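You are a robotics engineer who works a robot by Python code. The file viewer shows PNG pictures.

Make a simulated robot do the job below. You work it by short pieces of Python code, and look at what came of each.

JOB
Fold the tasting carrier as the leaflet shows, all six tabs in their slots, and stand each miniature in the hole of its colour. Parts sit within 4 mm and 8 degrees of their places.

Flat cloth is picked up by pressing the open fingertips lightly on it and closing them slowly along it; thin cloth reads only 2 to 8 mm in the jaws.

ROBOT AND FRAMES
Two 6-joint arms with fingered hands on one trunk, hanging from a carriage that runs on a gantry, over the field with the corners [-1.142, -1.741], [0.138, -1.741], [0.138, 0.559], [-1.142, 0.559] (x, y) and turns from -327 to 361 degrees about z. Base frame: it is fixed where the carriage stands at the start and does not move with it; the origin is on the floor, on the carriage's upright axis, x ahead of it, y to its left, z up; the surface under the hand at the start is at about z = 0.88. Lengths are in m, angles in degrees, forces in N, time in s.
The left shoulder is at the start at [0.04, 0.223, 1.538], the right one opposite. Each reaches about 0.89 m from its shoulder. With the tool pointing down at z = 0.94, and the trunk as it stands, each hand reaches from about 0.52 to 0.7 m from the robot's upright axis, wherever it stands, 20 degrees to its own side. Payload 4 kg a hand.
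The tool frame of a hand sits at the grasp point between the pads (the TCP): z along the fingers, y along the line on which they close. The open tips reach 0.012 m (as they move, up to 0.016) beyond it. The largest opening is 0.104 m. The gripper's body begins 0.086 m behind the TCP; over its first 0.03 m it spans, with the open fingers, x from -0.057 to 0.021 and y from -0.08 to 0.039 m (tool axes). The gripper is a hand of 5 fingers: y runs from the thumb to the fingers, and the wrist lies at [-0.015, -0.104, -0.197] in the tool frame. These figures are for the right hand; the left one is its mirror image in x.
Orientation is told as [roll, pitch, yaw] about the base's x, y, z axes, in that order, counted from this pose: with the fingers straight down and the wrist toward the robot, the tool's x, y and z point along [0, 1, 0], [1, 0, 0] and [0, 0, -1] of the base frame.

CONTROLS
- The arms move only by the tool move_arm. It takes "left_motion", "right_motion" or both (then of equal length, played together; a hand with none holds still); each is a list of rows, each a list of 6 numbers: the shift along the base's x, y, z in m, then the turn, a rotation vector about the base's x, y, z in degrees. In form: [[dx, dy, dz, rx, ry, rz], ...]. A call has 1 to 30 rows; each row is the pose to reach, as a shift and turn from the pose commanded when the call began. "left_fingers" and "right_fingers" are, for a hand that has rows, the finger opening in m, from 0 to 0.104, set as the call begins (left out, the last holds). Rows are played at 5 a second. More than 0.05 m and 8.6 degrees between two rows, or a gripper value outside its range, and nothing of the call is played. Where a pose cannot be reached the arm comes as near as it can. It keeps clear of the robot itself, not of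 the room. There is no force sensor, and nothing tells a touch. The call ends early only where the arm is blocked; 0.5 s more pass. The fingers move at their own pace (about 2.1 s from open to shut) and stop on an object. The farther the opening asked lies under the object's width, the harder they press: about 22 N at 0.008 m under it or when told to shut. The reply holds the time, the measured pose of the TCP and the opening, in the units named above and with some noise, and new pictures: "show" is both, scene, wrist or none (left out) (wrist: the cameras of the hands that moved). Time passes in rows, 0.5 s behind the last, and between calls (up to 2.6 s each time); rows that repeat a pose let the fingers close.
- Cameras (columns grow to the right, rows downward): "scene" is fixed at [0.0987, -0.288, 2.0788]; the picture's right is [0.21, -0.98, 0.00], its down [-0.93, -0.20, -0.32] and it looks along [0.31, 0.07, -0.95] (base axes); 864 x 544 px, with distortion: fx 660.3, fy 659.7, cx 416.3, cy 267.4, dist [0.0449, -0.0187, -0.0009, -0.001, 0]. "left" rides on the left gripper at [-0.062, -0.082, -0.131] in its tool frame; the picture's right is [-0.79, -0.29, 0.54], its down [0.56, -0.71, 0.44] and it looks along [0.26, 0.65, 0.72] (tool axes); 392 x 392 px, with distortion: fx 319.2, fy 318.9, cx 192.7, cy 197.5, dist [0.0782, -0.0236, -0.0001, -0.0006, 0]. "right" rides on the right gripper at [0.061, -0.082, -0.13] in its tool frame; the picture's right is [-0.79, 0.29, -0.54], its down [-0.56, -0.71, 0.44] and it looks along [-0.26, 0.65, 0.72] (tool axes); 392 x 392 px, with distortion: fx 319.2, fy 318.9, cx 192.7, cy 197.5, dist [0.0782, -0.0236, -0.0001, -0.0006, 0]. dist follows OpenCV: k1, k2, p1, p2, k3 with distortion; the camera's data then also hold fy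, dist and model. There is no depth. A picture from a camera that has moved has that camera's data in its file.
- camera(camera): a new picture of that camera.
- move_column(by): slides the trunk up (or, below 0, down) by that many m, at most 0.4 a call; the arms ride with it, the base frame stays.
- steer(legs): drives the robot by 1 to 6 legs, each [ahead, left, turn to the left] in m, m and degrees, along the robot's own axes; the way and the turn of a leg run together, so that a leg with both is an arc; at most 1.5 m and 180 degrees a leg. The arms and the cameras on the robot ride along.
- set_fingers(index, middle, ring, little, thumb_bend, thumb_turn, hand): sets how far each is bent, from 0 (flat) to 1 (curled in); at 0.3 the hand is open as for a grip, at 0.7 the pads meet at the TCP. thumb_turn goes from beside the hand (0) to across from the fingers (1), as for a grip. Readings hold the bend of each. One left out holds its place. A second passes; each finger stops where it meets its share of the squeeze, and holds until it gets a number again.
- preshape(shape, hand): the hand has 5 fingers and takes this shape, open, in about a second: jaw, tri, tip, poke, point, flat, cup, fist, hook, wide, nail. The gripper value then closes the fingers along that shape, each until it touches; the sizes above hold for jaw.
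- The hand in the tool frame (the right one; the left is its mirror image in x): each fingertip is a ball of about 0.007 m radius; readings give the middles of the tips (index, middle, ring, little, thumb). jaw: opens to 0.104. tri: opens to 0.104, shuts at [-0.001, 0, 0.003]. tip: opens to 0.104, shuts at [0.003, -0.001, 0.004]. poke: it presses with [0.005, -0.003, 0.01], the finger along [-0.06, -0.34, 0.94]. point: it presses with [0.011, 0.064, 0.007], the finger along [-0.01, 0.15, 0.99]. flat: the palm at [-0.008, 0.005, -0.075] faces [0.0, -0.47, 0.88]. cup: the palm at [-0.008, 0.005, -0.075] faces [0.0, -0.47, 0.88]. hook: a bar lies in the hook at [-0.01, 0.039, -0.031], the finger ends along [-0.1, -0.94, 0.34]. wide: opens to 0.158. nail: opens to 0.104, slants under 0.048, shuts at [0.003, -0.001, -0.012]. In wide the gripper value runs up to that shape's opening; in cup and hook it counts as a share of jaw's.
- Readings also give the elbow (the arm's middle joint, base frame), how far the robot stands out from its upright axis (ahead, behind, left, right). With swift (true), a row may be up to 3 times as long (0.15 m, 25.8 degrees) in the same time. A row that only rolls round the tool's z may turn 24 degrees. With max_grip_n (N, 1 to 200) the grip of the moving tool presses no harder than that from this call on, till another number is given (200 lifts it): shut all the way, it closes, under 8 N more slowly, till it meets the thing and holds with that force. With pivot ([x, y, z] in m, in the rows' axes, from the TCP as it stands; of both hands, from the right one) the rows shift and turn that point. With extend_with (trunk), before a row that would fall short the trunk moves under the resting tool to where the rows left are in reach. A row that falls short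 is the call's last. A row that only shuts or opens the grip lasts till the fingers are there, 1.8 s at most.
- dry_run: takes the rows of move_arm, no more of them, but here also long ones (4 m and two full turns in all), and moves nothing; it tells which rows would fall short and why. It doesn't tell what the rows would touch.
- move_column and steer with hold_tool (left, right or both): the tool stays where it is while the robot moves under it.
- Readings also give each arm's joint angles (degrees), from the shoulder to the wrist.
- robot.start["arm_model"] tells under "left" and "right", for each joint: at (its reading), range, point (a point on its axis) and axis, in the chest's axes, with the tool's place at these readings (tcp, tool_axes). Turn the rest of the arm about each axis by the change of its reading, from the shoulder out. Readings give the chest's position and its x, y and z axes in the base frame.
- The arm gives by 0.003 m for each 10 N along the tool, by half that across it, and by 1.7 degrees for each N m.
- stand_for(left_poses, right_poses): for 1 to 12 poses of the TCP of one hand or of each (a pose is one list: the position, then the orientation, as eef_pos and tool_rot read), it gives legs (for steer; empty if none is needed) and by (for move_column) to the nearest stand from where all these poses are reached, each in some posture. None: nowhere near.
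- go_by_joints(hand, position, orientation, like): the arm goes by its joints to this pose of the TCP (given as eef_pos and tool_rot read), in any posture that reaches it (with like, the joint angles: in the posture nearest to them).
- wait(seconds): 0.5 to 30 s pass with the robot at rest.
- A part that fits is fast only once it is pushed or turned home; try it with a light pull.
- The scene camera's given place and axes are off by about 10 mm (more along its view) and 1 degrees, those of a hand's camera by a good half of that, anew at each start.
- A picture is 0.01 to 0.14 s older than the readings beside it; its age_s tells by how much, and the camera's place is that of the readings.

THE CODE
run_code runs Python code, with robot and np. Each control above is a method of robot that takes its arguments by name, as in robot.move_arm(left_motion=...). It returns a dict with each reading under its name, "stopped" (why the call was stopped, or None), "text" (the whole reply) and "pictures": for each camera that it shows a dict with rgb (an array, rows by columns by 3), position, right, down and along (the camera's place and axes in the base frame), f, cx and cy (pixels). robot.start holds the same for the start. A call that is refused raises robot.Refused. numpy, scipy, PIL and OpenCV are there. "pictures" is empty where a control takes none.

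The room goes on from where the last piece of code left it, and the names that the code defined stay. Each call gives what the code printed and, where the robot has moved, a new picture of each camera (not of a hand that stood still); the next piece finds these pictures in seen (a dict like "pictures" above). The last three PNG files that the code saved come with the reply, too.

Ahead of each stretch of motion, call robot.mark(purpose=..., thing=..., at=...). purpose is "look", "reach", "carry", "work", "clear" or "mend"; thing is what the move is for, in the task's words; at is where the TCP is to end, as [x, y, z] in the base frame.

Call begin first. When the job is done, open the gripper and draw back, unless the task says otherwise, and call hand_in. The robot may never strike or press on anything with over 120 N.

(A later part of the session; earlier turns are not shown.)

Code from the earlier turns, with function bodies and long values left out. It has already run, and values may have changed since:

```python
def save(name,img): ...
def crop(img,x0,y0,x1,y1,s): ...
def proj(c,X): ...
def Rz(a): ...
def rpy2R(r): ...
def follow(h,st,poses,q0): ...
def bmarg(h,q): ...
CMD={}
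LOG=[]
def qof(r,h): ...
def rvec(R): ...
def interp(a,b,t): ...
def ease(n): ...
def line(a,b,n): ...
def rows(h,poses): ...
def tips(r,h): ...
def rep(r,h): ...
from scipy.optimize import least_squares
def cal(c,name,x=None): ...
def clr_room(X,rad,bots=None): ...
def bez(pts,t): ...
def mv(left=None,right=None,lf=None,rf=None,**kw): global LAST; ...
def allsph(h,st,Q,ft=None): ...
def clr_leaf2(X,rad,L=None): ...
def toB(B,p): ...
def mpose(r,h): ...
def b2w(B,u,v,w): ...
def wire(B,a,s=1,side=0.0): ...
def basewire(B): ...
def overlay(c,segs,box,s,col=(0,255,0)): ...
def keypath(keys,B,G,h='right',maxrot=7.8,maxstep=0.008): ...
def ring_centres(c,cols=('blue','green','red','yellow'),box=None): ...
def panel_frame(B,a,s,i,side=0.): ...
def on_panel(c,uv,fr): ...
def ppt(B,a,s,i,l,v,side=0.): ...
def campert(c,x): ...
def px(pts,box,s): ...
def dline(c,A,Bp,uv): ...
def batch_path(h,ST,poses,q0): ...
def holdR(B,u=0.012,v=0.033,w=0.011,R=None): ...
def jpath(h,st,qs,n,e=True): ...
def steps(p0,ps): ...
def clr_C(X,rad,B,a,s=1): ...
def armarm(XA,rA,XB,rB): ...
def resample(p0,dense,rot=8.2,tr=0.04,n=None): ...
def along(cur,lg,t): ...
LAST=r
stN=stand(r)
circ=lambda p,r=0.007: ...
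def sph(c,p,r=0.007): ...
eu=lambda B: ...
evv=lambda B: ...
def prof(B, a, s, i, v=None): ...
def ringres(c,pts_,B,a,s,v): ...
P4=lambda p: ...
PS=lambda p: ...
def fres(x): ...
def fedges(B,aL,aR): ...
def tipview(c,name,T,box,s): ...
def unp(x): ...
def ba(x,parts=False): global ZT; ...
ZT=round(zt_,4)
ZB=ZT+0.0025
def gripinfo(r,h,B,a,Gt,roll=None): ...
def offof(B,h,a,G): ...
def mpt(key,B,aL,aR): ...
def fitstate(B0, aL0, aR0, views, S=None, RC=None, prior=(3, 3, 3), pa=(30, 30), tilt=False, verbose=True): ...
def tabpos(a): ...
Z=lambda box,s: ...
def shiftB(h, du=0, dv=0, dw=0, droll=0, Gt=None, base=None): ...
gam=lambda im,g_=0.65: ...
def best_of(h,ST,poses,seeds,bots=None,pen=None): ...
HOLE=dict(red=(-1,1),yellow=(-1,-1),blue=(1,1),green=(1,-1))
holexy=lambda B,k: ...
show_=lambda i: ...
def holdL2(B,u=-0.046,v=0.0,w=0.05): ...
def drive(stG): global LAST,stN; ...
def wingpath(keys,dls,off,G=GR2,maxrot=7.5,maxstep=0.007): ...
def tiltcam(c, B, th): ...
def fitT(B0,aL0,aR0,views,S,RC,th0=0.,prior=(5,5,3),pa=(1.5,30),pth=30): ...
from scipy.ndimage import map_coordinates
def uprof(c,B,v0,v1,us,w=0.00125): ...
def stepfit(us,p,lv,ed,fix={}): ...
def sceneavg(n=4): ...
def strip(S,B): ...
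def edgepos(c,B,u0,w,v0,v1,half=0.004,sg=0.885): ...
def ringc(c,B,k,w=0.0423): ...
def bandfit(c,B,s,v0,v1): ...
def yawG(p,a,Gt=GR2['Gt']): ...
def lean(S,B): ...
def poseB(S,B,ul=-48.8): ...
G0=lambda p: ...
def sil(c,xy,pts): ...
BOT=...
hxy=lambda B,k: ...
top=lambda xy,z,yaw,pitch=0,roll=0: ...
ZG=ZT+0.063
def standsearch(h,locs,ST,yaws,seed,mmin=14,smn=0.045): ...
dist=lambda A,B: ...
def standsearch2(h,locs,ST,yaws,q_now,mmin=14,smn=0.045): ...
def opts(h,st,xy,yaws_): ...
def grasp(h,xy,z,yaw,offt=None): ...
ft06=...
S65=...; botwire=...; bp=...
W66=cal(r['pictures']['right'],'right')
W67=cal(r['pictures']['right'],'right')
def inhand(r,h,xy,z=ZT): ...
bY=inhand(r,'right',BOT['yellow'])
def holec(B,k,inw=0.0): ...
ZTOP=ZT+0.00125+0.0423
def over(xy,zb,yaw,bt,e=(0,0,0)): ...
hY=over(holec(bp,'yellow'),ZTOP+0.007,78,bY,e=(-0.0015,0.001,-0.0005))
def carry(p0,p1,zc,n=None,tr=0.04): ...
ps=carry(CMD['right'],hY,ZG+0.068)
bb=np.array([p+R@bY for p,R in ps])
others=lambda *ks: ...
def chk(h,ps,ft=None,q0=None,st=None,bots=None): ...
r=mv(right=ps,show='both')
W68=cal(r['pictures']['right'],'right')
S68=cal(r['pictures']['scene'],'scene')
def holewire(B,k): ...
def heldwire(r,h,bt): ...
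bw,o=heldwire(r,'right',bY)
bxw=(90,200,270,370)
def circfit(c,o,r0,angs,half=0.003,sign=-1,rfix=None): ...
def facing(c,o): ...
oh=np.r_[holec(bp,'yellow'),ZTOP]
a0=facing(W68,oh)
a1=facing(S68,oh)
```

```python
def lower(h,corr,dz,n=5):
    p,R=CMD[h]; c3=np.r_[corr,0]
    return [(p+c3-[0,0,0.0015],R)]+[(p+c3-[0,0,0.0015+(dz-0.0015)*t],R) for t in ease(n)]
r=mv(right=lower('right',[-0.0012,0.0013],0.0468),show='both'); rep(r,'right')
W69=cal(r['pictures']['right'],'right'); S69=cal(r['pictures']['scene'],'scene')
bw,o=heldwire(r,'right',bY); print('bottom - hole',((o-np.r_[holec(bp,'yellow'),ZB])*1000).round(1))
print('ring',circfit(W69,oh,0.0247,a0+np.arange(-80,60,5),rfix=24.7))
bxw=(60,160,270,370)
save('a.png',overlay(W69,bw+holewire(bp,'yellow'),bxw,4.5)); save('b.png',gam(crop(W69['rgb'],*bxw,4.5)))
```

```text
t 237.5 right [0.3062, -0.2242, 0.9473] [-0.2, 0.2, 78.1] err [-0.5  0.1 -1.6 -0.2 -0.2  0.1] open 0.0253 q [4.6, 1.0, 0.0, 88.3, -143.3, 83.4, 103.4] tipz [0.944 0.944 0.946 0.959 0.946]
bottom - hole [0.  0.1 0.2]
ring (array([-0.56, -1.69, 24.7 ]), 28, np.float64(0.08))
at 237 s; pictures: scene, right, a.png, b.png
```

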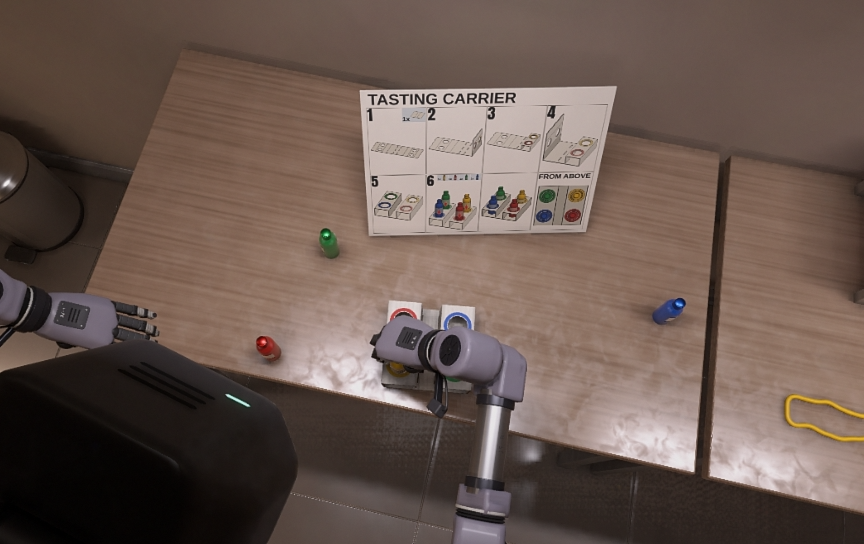

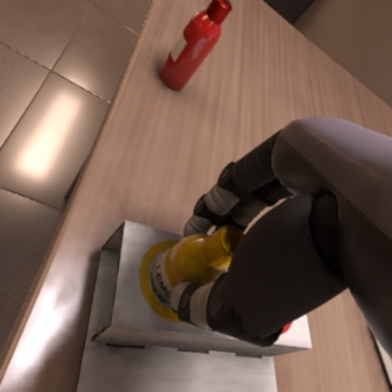

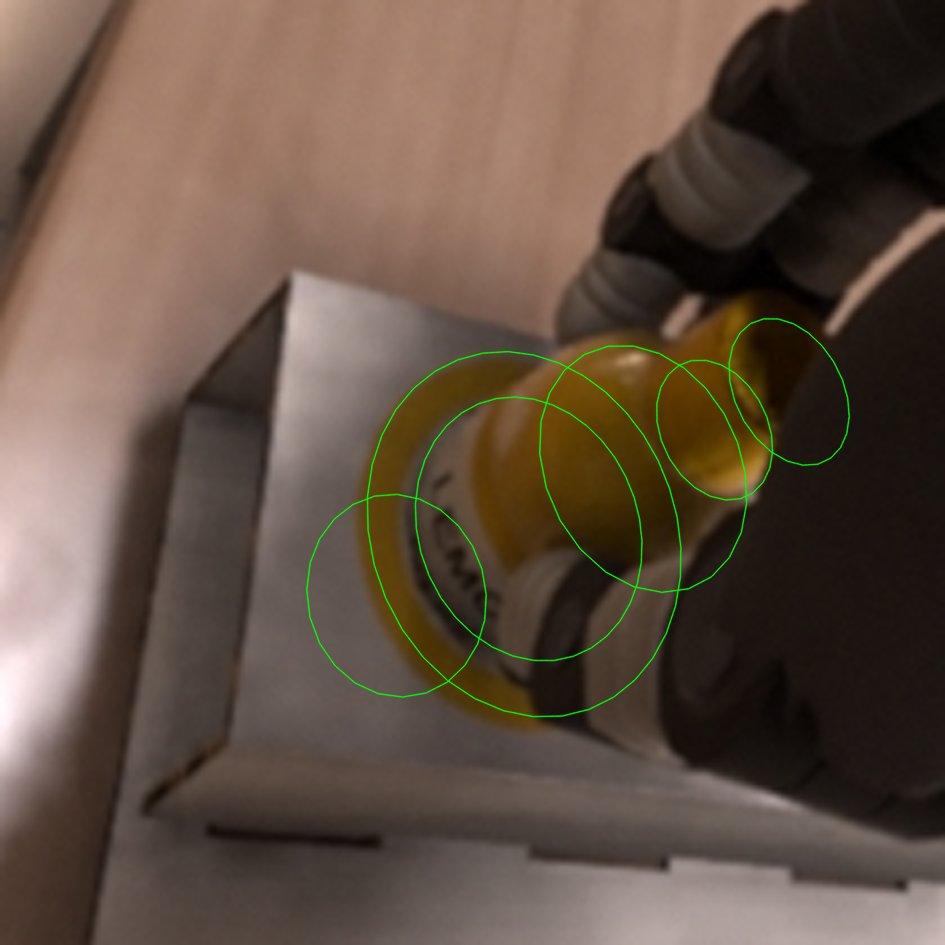

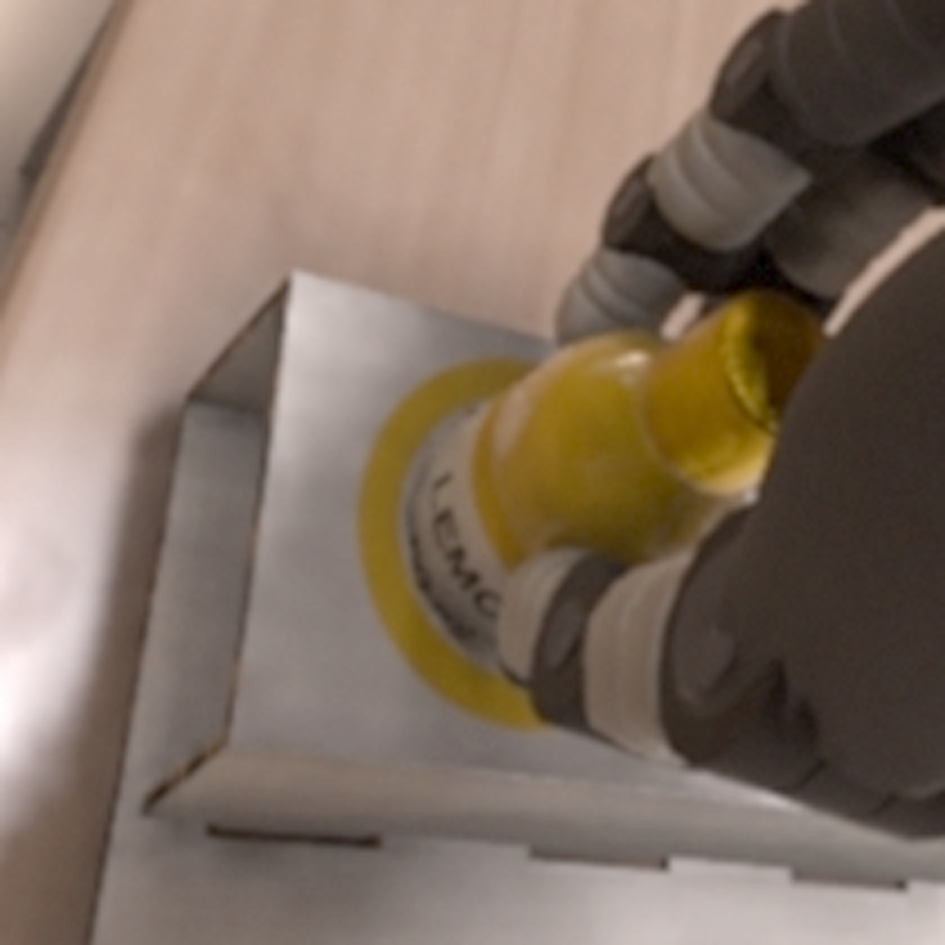

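```python
p,R=CMD['right']; ps=[(p+[-0.0006,-0.0022,0],R),(p+[-0.0006,-0.0022,-0.001],R)]
r=mv(right=ps,show='both'); rep(r,'right')
W70=cal(r['pictures']['right'],'right')
bw,o=heldwire(r,'right',bY); print('bottom - hole',((o-np.r_[holec(bp,'yellow'),ZB])*1000).round(1))
print('ring',circfit(W70,oh,0.0247,a0+np.arange(-80,60,5),rfix=24.7))
save('b.png',gam(crop(W70['rgb'],*bxw,4.5)))
# plan the way to the blue miniature
gB=grasp('right',BOT['blue'],ZG,-5); preB=(gB[0]+[0,0,0.056],gB[1])
def hop(p0,p1,zc,tr=0.045,r0=0.12,r1=0.9):
    a,b=p0[0],p1[0]
    d=[(bez([a,np.r_[a[:2],a[2]+(zc-a[2])*1.3],np.r_[a[:2]*0.95+b[:2]*0.05,zc+0.01],np.r_[a[:2]*0.1+b[:2]*0.9,zc+0.01],np.r_[b[:2],max(zc,b[2])],b],t),interp(p0,p1,np.clip((t-r0)/(r1-r0),0,1))[1]) for t in np.linspace(0,1,121)[1:]]
    allp=[p0]+d; c=np.cumsum([0]+[max(np.linalg.norm(x[0]-y[0])/tr,np.linalg.norm(rvec(y[1]@x[1].T))/8) for x,y in zip(allp[:-1],allp[1:])])
    n=int(np.ceil(c[-1]*1.3)); out=[]
    for s_ in ease(n)*c[-1]:
        i=min(np.searchsorted(c,s_-1e-9),len(allp)-1); out.append(interp(allp[i-1],allp[i],(s_-c[i-1])/max(c[i]-c[i-1],1e-9)))
    return out
BOT['yellow']=holec(bp,'yellow')
ps=hop(CMD['right'],preB,1.02); print(len(ps),steps(CMD['right'],ps)); print(np.array([p[0] for p in ps]).round(3))
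Q,X,rad=chk('right',ps+[gB],ft06); print(Q[-3:].round(0))
print(robot.dry_run(right_motion=rows('right',ps+[gB]))['text'][:300])
```

```text
t 238.0 right [0.3059, -0.2272, 0.9475] [-0.3, 0.2, 78.0] err [-0.2 -0.7 -0.4 -0.3 -0.3  0. ] open 0.0253 q [4.4, 1.4, 0.0, 88.4, -142.9, 83.2, 103.2] tipz [0.944 0.944 0.947 0.959 0.946]
bottom - hole [-0.2 -2.9  0.4]
ring (array([-2.03, -1.63, 24.7 ]), 28, np.float64(0.1))
18 (np.float64(0.043), np.float64(6.3))
[[ 0.306 -0.227  0.967]
 [ 0.309 -0.234  0.989]
 [ 0.314 -0.244  1.001]
 [ 0.322 -0.262  1.011]
 [ 0.334 -0.289  1.018]
 [ 0.349 -0.323  1.023]
 [ 0.366 -0.36   1.025]
 [ 0.383 -0.399  1.026]
 [ 0.401 -0.438  1.027]
 [ 0.418 -0.477  1.026]
 [ 0.435 -0.516  1.025]
 [ 0.452 -0.553  1.024]
 [ 0.468 -0.588  1.022]
 [ 0.482 -0.62   1.019]
 [ 0.492 -0.643  1.016]
 [ 0.499 -0.658  1.013]
 [ 0.503 -0.667  1.01 ]
 [ 0.507 -0.676  0.999]]
right ok True q end [  34.   34.   28. -126.   38.  141.] min j2 2.0 marg 16.0 room [  8.   5.   6.  14.  35.  70. 110. 130. 130. 130. 125.  87.  57.  36.  25.  22.  21.  18.  -1.] leaf 181.0
[[  28.   39.   49. -132.   50.  156.]
 [  30.   39.   44. -131.   48.  154.]
 [  34.   34.   28. -126.   38.  141.]]
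every row is in reach
right fingertips at the last pose, as now bent (base frame): [[0.526, -0.67, 0.938], [0.526, -0.687, 0.938], [0.519, -0.703, 0.941], [0.518, -0.722, 0.954], [0.487, -0.674, 0.94]]
at 238 s; pictures: scene, b.png
```

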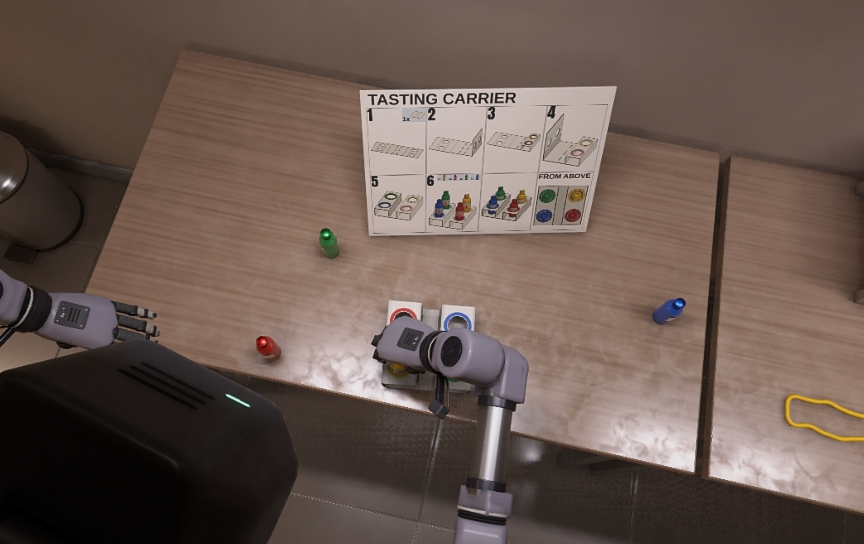

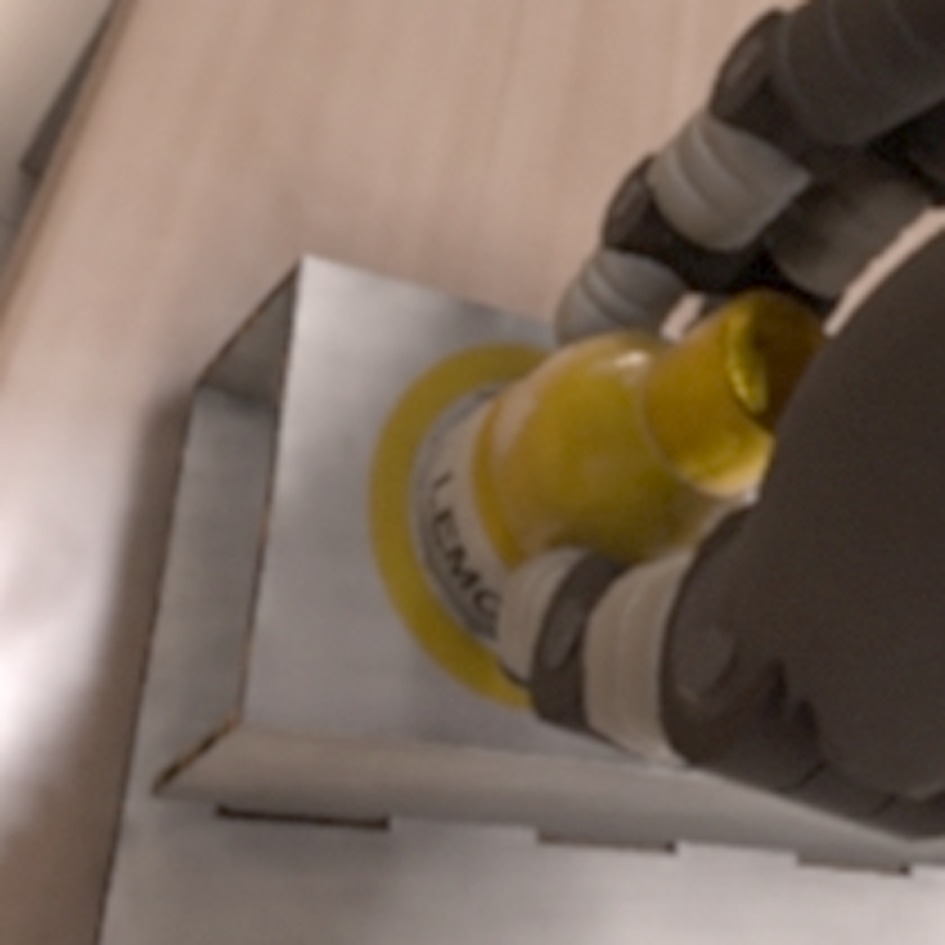

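```python
robot.mark(purpose='reach',thing='blue miniature',at=[float(x) for x in gB[0]])
r=mv(right=[CMD['right']]+ps,rf=0.058,show='both'); rep(r,'right')
W71=cal(r['pictures']['right'],'right'); S71=sceneavg()
def poseB2(S,B,ks):
    nom={k:np.array([-48.8 if HOLE[k][0]<0 else 48.38,HOLE[k][1]*38.25]) for k in ks}; ob={k:ringc(S,B,k)[:2] for k in ks}
    N_=np.array([nom[k] for k in ks]); O_=np.array([ob[k] for k in ks]); n0,o0=N_.mean(0),O_.mean(0); A_=N_-n0; C_=O_-o0
    a=np.arctan2((A_[:,0]*C_[:,1]-A_[:,1]*C_[:,0]).sum(),(A_*C_).sum()); t=o0-Rz(np.degrees(a))[:2,:2]@n0
    return np.r_[b2w(B,t[0]/1000,t[1]/1000,0)[:2],B[2]+np.degrees(a)],{k:v.round(2) for k,v in ob.items()}
print(poseB2(S65,bp,('red','green','blue')),poseB2(S71,bp,('red','green','blue')))
save('a.png',overlay(W71,botwire(BOT['blue']),(0,0,392,392),2.5))
save('b.png',overlay(S71,botwire(holec(bp,'yellow'),ZB)[3:],(375,295,505,415),8))
```

```text
t 243.4 right [0.506, -0.675, 0.9985] [-0.1, 0.1, -5.0] err [-1.1  0.9 -0.9 -0.1  0.1  0. ] open 0.0571 q [29.5, 38.7, 0.0, 44.7, -131.5, 47.7, 154.2] tipz [0.994 0.995 0.998 1.011 0.996]
(array([  0.353,  -0.267, -82.107]), {'red': array([-48.89,  38.27]), 'green': array([ 48.33, -38.33]), 'blue': array([48.41, 38.1 ])}) (array([  0.353,  -0.267, -82.069]), {'red': array([-48.88,  38.21]), 'green': array([ 48.31, -38.26]), 'blue': array([48.4 , 38.15])})
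at 243 s; pictures: scene, right, a.png, b.png
```

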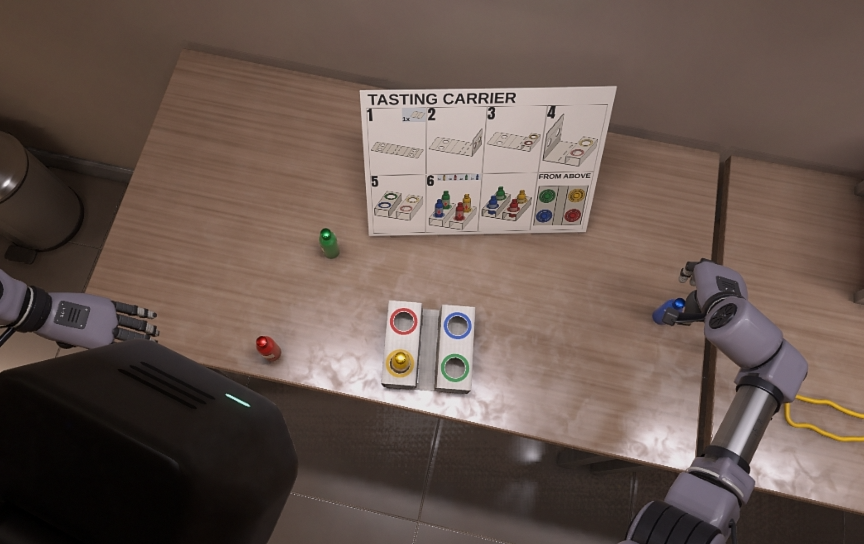

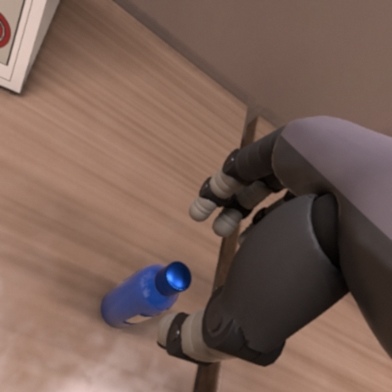

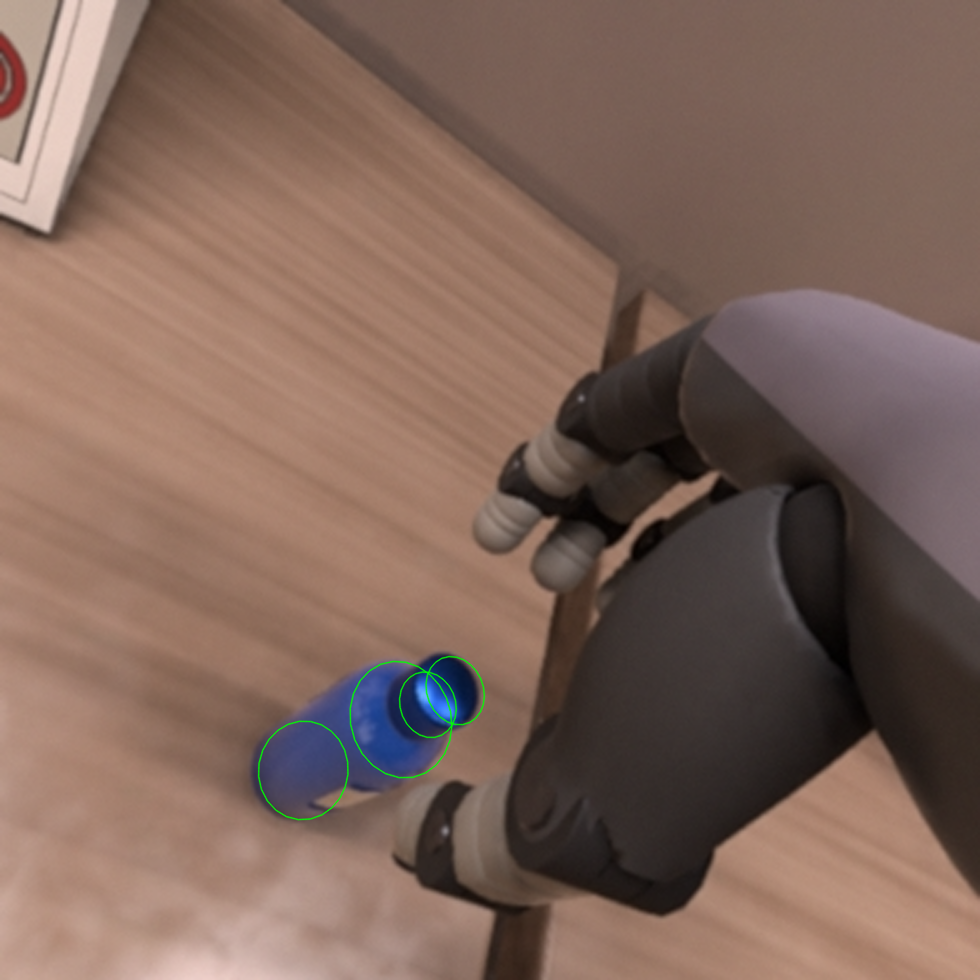

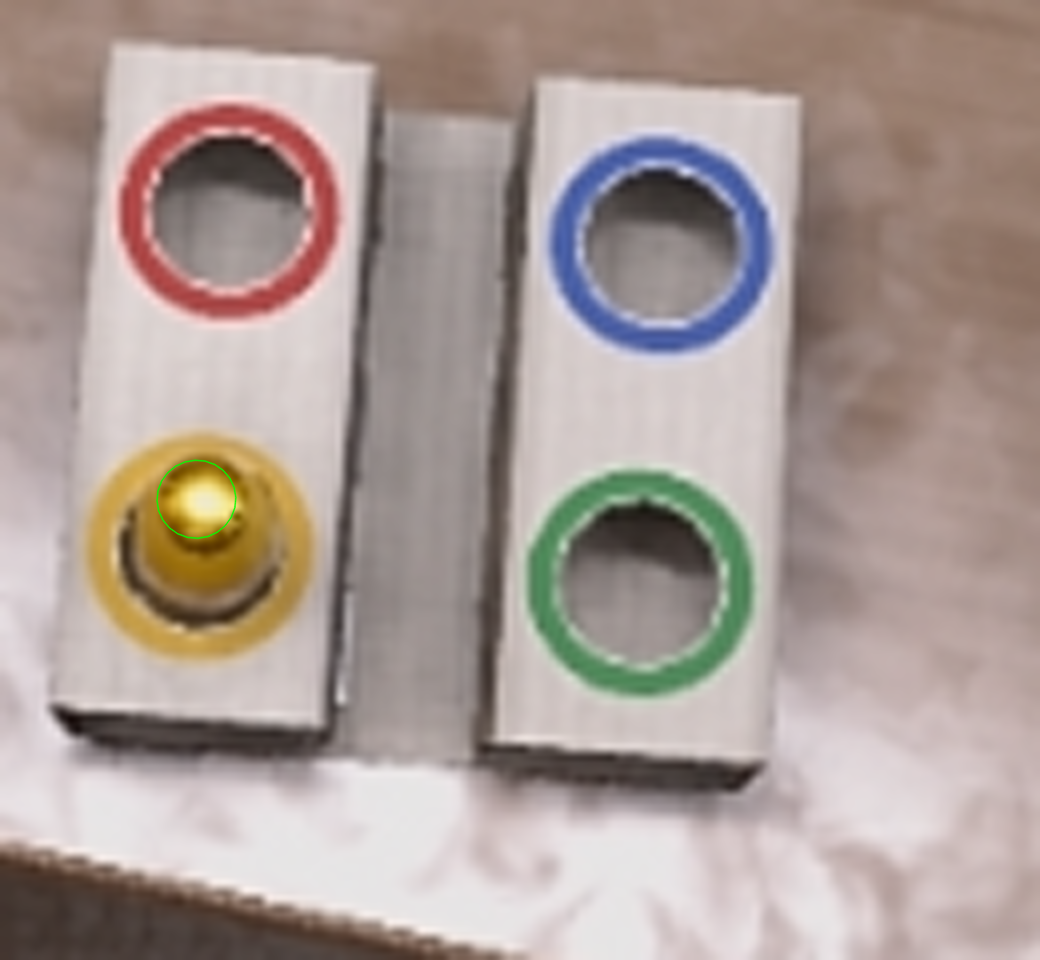

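```python
ob_=np.r_[BOT['blue'],ZT]; a0=facing(W71,ob_); f_=circfit(W71,ob_,0.0153,a0+np.arange(-70,71,5),rfix=15.3); print(f_)
BOT['blue']=BOT['blue']+np.array([0.0,0.001]); gB=grasp('right',BOT['blue'],ZG,-5)
gBc=(gB[0]+[0.0012,-0.0008,0.0008],gB[1])
r=mv(right=line(CMD['right'],gBc,4),show='wrist'); rep(r,'right'); W72=cal(r['pictures']['right'],'right')
ob_=np.r_[BOT['blue'],ZT]; print(circfit(W72,ob_,0.0153,a0+np.arange(-70,71,5),rfix=15.3), inhand(r,'right',BOT['blue']).round(4))
save('a.png',overlay(W72,botwire(BOT['blue']),(0,0,392,392),2.5))
```

```text
(array([-0.14,  1.32, 15.3 ]), 13, np.float64(0.12))
t 244.7 right [0.5075, -0.6752, 0.9432] [-0.2, 0.0, -5.0] err [-0.8  0.5 -1.  -0.2  0.  -0. ] open 0.0571 q [34.1, 34.4, 0.0, 28.2, -126.6, 38.1, 141.1] tipz [0.939 0.939 0.942 0.956 0.941]
(array([-0.69, -0.46, 15.3 ]), 19, np.float64(0.21)) [-0.001  0.001  0.063]
at 245 s; pictures: scene, right, a.png
```

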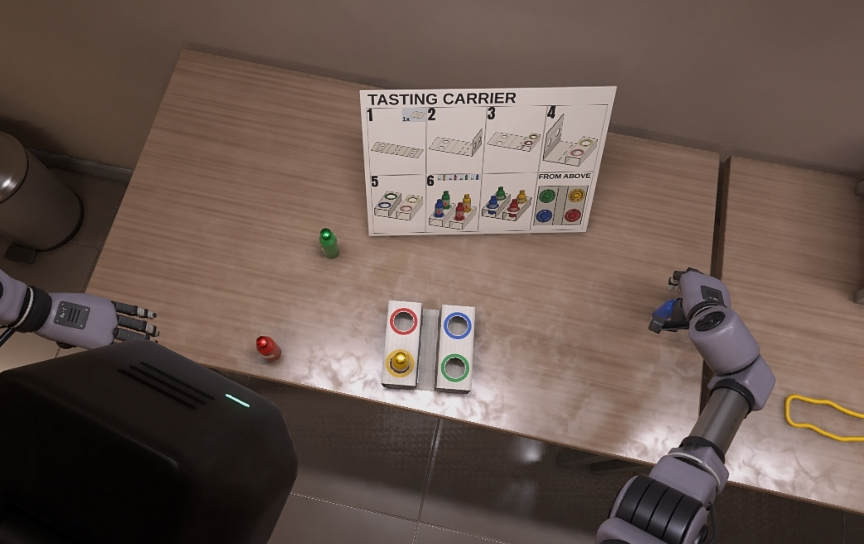

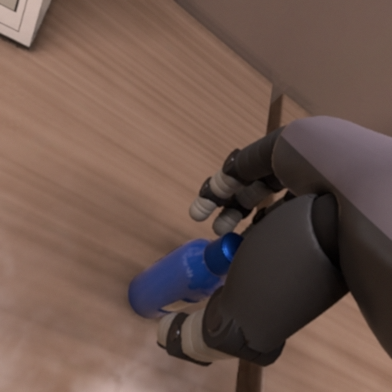

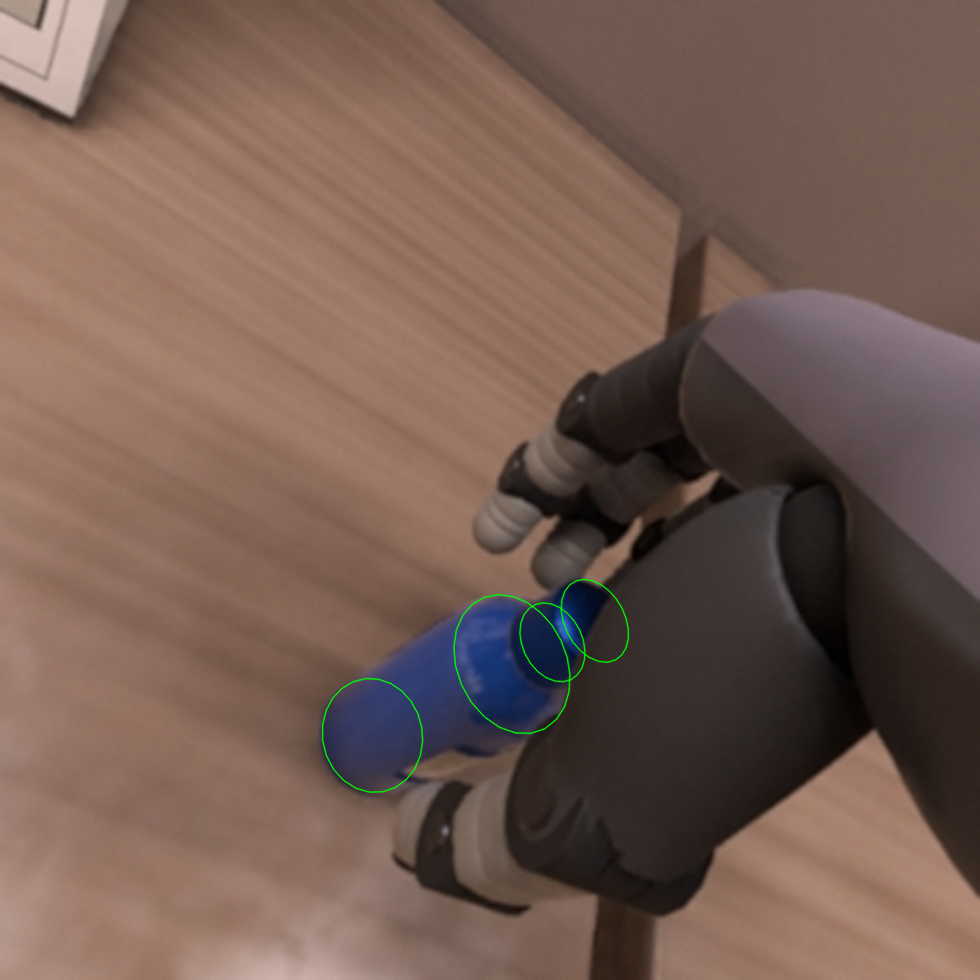

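```python
r=mv(right=[gBc],rf=0.021,show='wrist'); rep(r,'right'); W73=cal(r['pictures']['right'],'right')
pm,Rm=mpose(r,'right'); print(((tips(r,'right')-pm)@Rm*1000).round(1))
bB=inhand(r,'right',BOT['blue']); print(bB.round(4), circfit(W73,ob_,0.0153,a0+np.arange(-70,71,5),rfix=15.3))
save('a.png',overlay(W73,botwire(BOT['blue']),(0,0,392,392),2.5))
hB=over(holec(bp,'blue',0.0007),ZTOP+0.007,55,bB,e=(-0.001,0.0,-0.0012))
ps=carry(CMD['right'],hB,ZG+0.066); print(len(ps),steps(CMD['right'],ps))
print((toB(bp,np.array([p+R@bB for p,R in ps]))*1000).round(0))
Q,X,rad=chk('right',ps+[(hB[0]-[0,0,0.048],hB[1])],ft06,bots=others('blue'))
```

```text
t 246.2 right [0.507, -0.6752, 0.9428] [-0.2, 0.0, -5.0] err [-1.3  0.5 -1.4 -0.2  0.  -0. ] open 0.025 q [34.0, 34.4, 0.0, 28.3, -126.8, 38.1, 141.3] tipz [0.939 0.939 0.943 0.955 0.941]
[[  6.6  19.1   4. ]
 [ -9.8  20.    3.9]
 [-27.   14.   -0.2]
 [-46.1  16.5 -11.8]
 [  0.3 -20.    2. ]]
[-0.001  0.001  0.062] (array([-0.14, -0.98, 15.3 ]), 23, np.float64(0.22))
15 (np.float64(0.039), np.float64(5.8))
[[426.  98.  18.]
 [419.  97.  36.]
 [406.  95.  48.]
 [381.  91.  58.]
 [348.  86.  63.]
 [312.  81.  66.]
 [274.  75.  68.]
 [236.  69.  69.]
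 [198.  63.  68.]
 [162.  57.  68.]
 [129.  52.  67.]
 [ 98.  47.  65.]
 [ 75.  44.  63.]
 [ 60.  41.  61.]
 [ 48.  39.  50.]]
right ok True q end [  12.   11.   77. -137.   69.  119.] min j2 11.0 marg 22.0 room [ 65.  84.  96. 105. 111. 114. 116. 116. 116. 116. 115. 113. 111.  99.  89.  50.] leaf 142.0
at 246 s; pictures: scene, right, a.png
```

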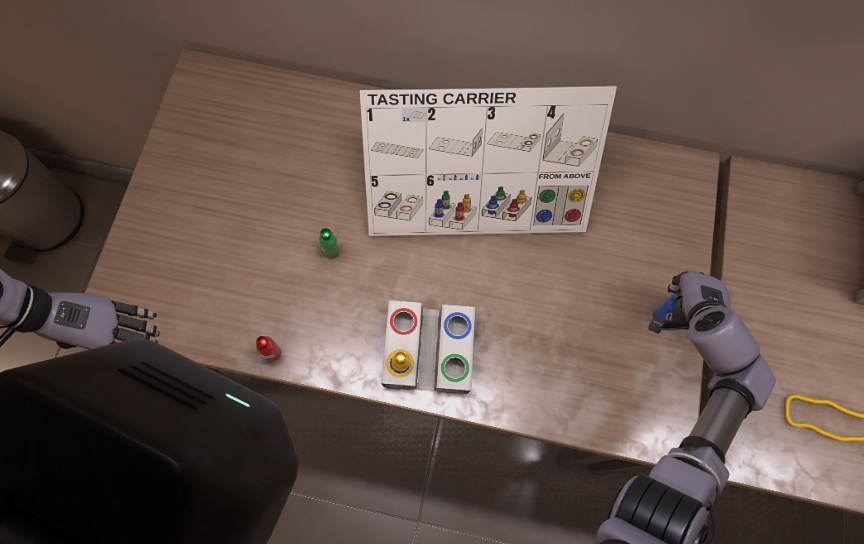

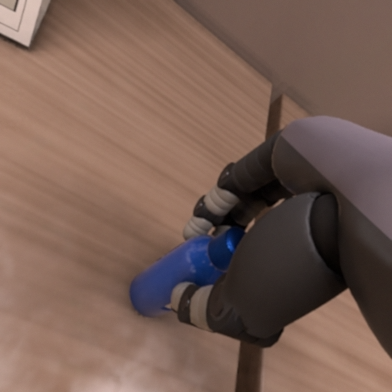

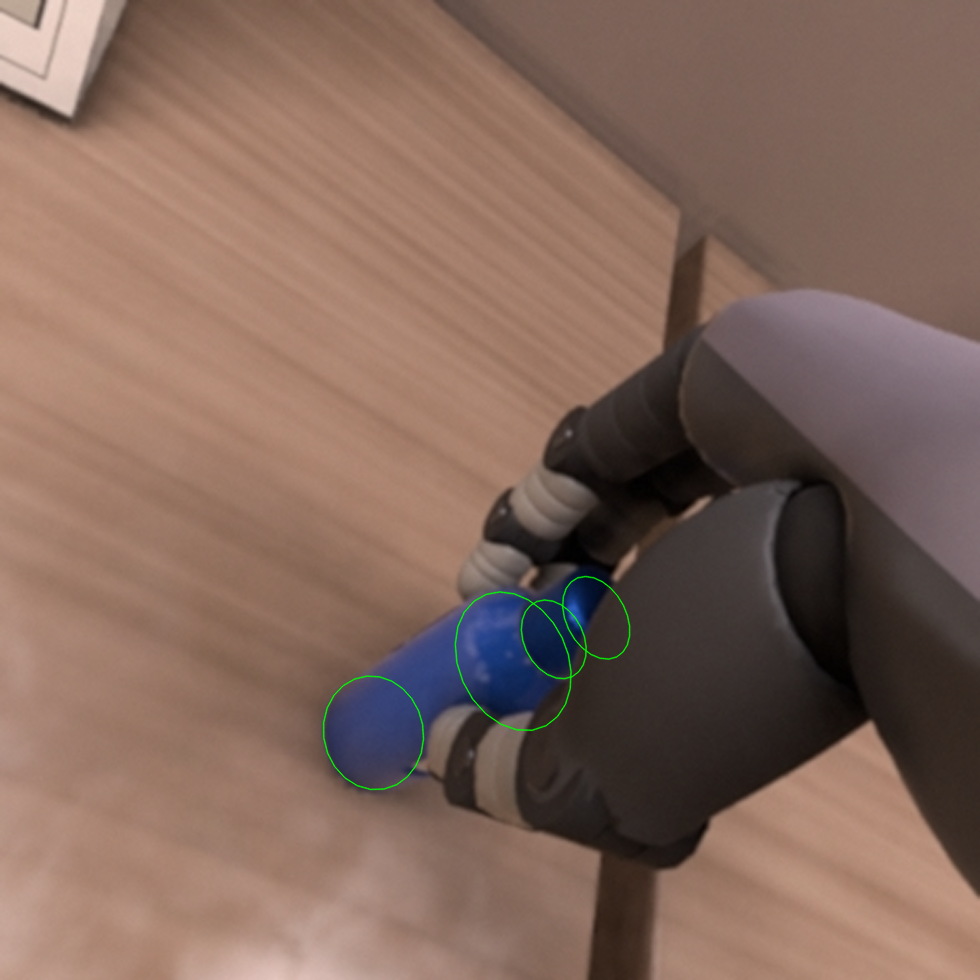

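```python
robot.mark(purpose='carry',thing='blue miniature',at=[float(x) for x in hB[0]-[0,0,0.048]])
r=mv(right=ps,show='both'); rep(r,'right')
W74=cal(r['pictures']['right'],'right'); S74=cal(r['pictures']['scene'],'scene')
def hover(r,h,c,k,bt,rng=(-75,76)):
    bw,o=heldwire(r,h,bt); oh=np.r_[holec(bp,k),ZTOP]; a0=facing(c,oh)
    fr=circfit(c,oh,0.0247,a0+np.arange(*rng,5),half=0.004); fb=circfit(c,o,0.0153,a0+np.arange(-70,71,5),rfix=15.3)
    d=(o-oh)*1000; rel=d[:2]+fb[0][:2]-fr[0][:2]
    print('by readings',d.round(1),'ring',fr,'bottle',fb,'-> bottle-hole xy',rel.round(1),'uv',(np.array([eu(bp)[:2]@rel,evv(bp)[:2]@rel])).round(1))
    return bw,rel,d
bw,rel,d=hover(r,'right',W74,'blue',bB)
bxw=(90,200,270,370)
save('a.png',overlay(W74,bw+holewire(bp,'blue'),bxw,5)); save('b.png',gam(crop(W74['rgb'],*bxw,5)))
```

```text
t 249.7 right [0.3954, -0.3119, 0.9931] [-0.2, -0.1, 55.2] err [-1.4 -2.5 -1.5 -0.  -0.2  0.2] open 0.0221 q [12.8, 12.9, 0.0, 85.3, -137.3, 75.9, 124.8] tipz [0.988 0.989 0.994 1.005 0.99 ]
by readings [-0.3 -1.8  6.8] ring (array([-0.49, -1.1 , 24.24]), 31, np.float64(0.05)) bottle (array([ 0.75, -2.31, 15.3 ]), 29, np.float64(0.25)) -> bottle-hole xy [ 0.9 -3. ] uv [3.1 0.5]
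at 250 s; pictures: scene, right, a.png, b.png
```

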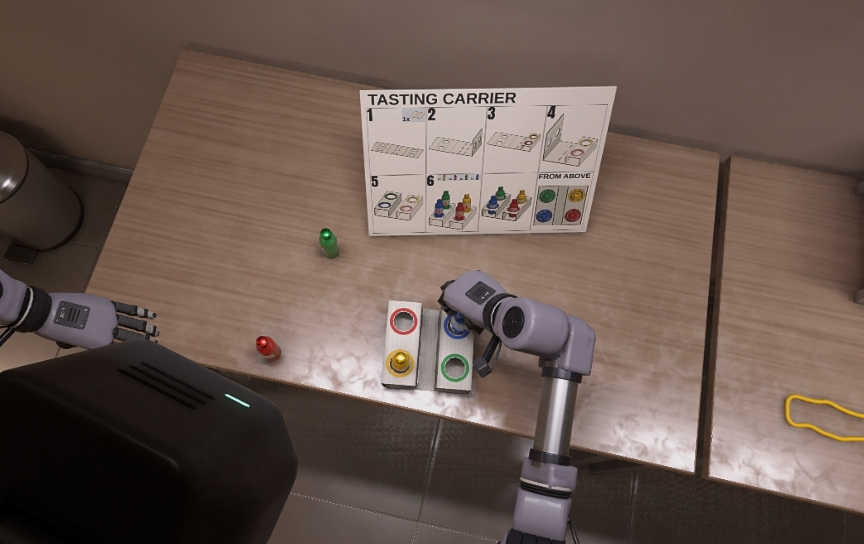

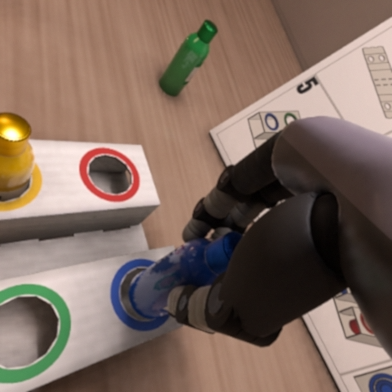

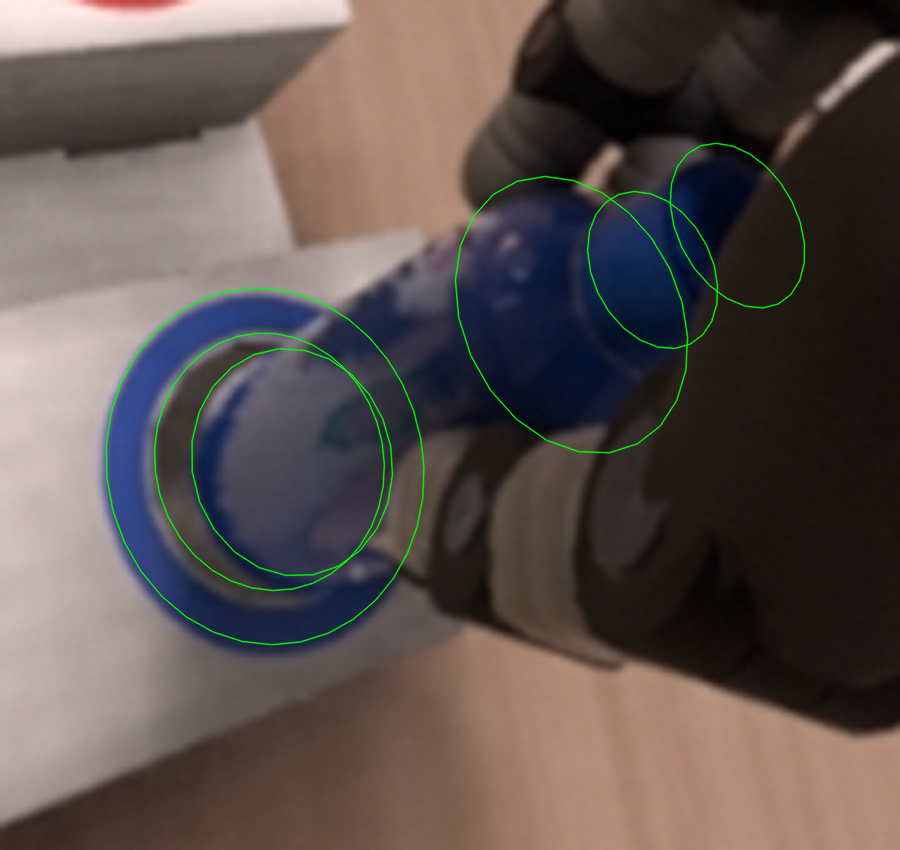

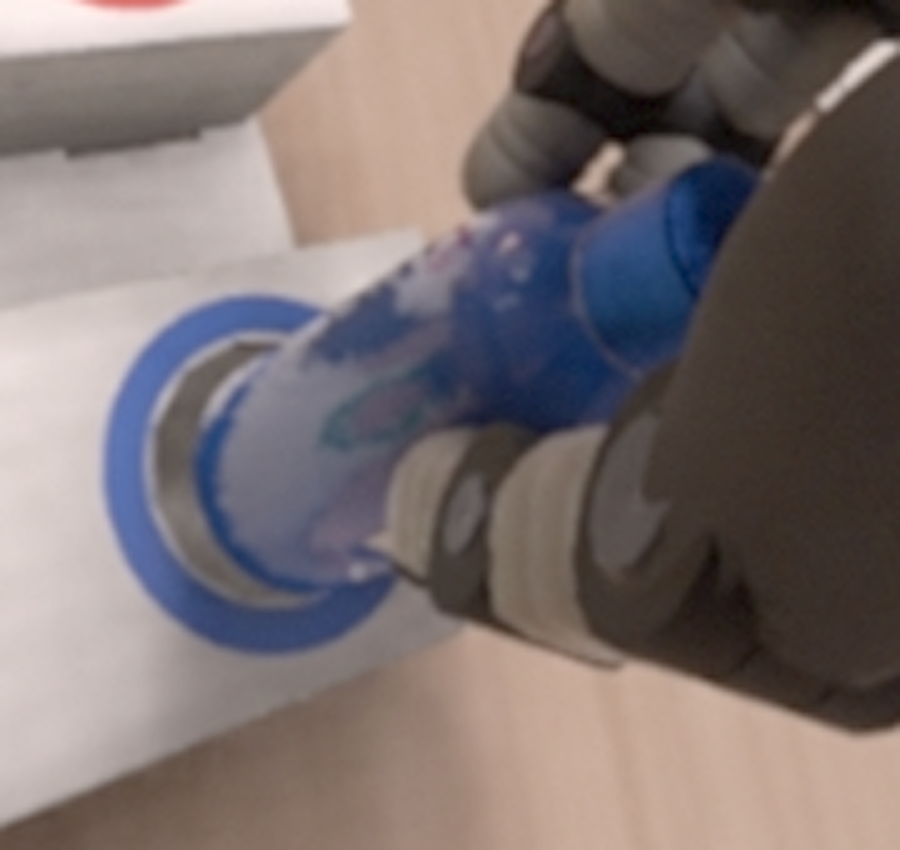

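```python
bx2=(110,200,260,340)
save('a.png',np.hstack([gam(crop(W73['rgb'],*bx2,5),0.55),gam(crop(W74['rgb'],*bx2,5),0.55)]))
pm,Rm=mpose(LAST,'right'); print(((tips(LAST,'right')-pm)@Rm*1000).round(1),LAST['right_bend'],LOG[-2]['right_bend'])
save('b.png',overlay(S74,bw[:1]+holewire(bp,'blue'),(420,285,500,355),11))
```

```text
[[  7.3  17.8   5. ]
 [ -9.7  18.6   3.8]
 [-26.3  11.4  -0.8]
 [-46.1  13.5 -11.6]
 [  0.2 -22.7   3. ]] [0.61, 0.6, 0.67, 0.66, 0.6, 1.0] [0.61, 0.59, 0.65, 0.64, 0.6, 1.0]
at 250 s; pictures: a.png, b.png
```

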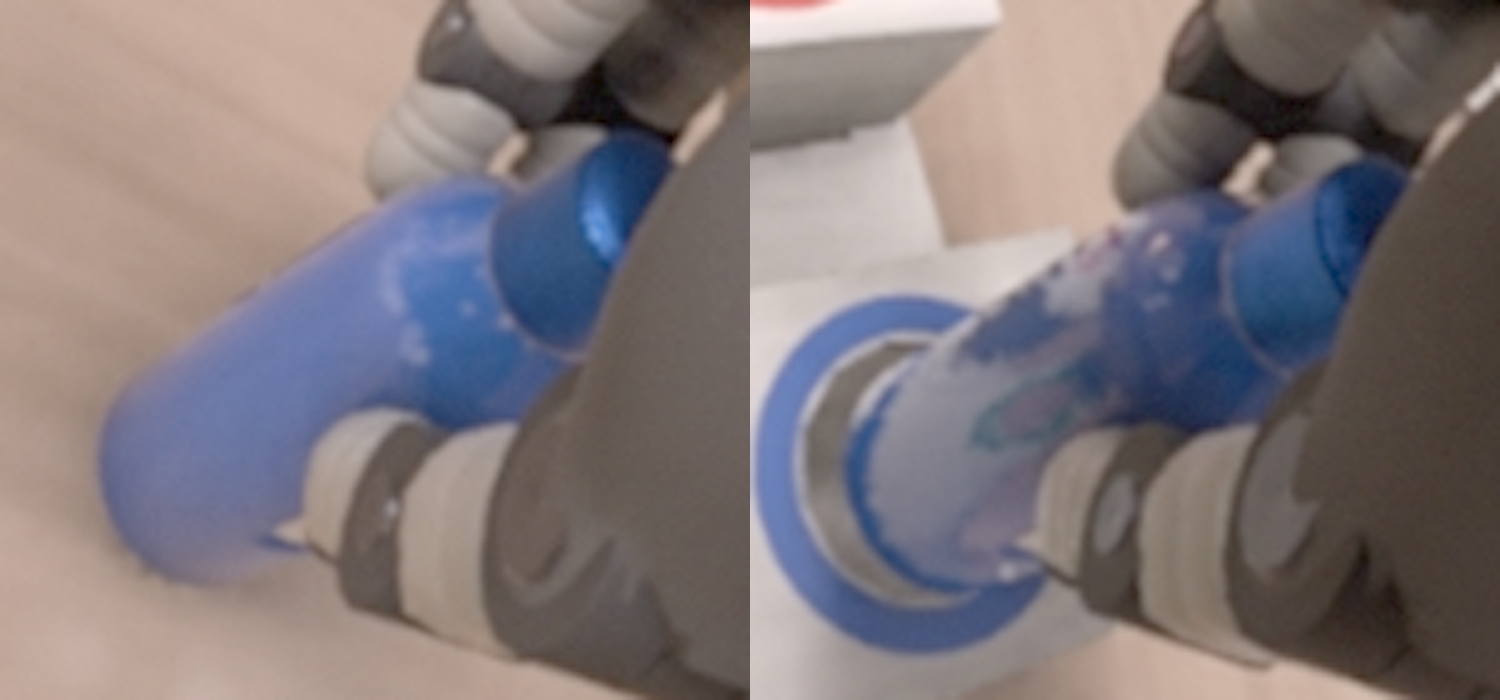

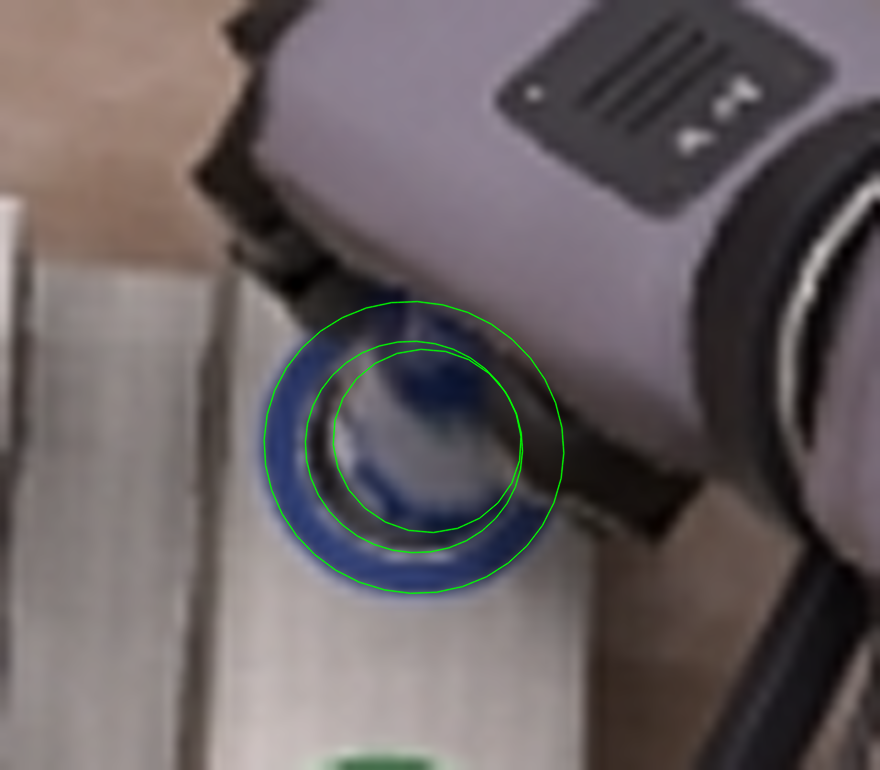

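```python
r=mv(right=lower('right',[-0.0010,0.0030],0.0487),show='both'); rep(r,'right')
W75=cal(r['pictures']['right'],'right'); S75=cal(r['pictures']['scene'],'scene')
pm,Rm=mpose(r,'right'); print(((tips(r,'right')-pm)@Rm*1000).round(1))
bw,o=heldwire(r,'right',bB); oh=np.r_[holec(bp,'blue'),ZTOP]; a0=facing(W75,oh); print('bottom - hole',((o-np.r_[oh[:2],ZB])*1000).round(1))
print('ring',circfit(W75,oh,0.0245,a0+np.arange(-80,60,5),rfix=24.3))
bxw=(60,160,270,370)
save('a.png',overlay(W75,bw+holewire(bp,'blue'),bxw,4.5)); save('b.png',gam(crop(W75['rgb'],*bxw,4.5))); save('c.png',overlay(S75,holewire(bp,'blue'),(420,285,500,355),11))
```

```text
t 251.4 right [0.3946, -0.3072, 0.9468] [-0.3, -0.1, 55.2] err [-1.2 -0.8  0.9 -0.1 -0.3  0.2] open 0.0236 q [12.0, 11.0, 0.0, 77.8, -137.8, 69.4, 119.3] tipz [0.943 0.943 0.948 0.959 0.943]
[[  7.4  17.5   3.7]
 [ -9.7  18.6   3.8]
 [-26.3  11.4  -0.8]
 [-46.1  13.5 -11.6]
 [  1.2 -22.    3.4]]
bottom - hole [-1.   2.8  1.5]
ring (array([-1.07,  0.1 , 24.3 ]), 28, np.float64(0.08))
at 251 s; pictures: scene, right, a.png, b.png, c.png
```

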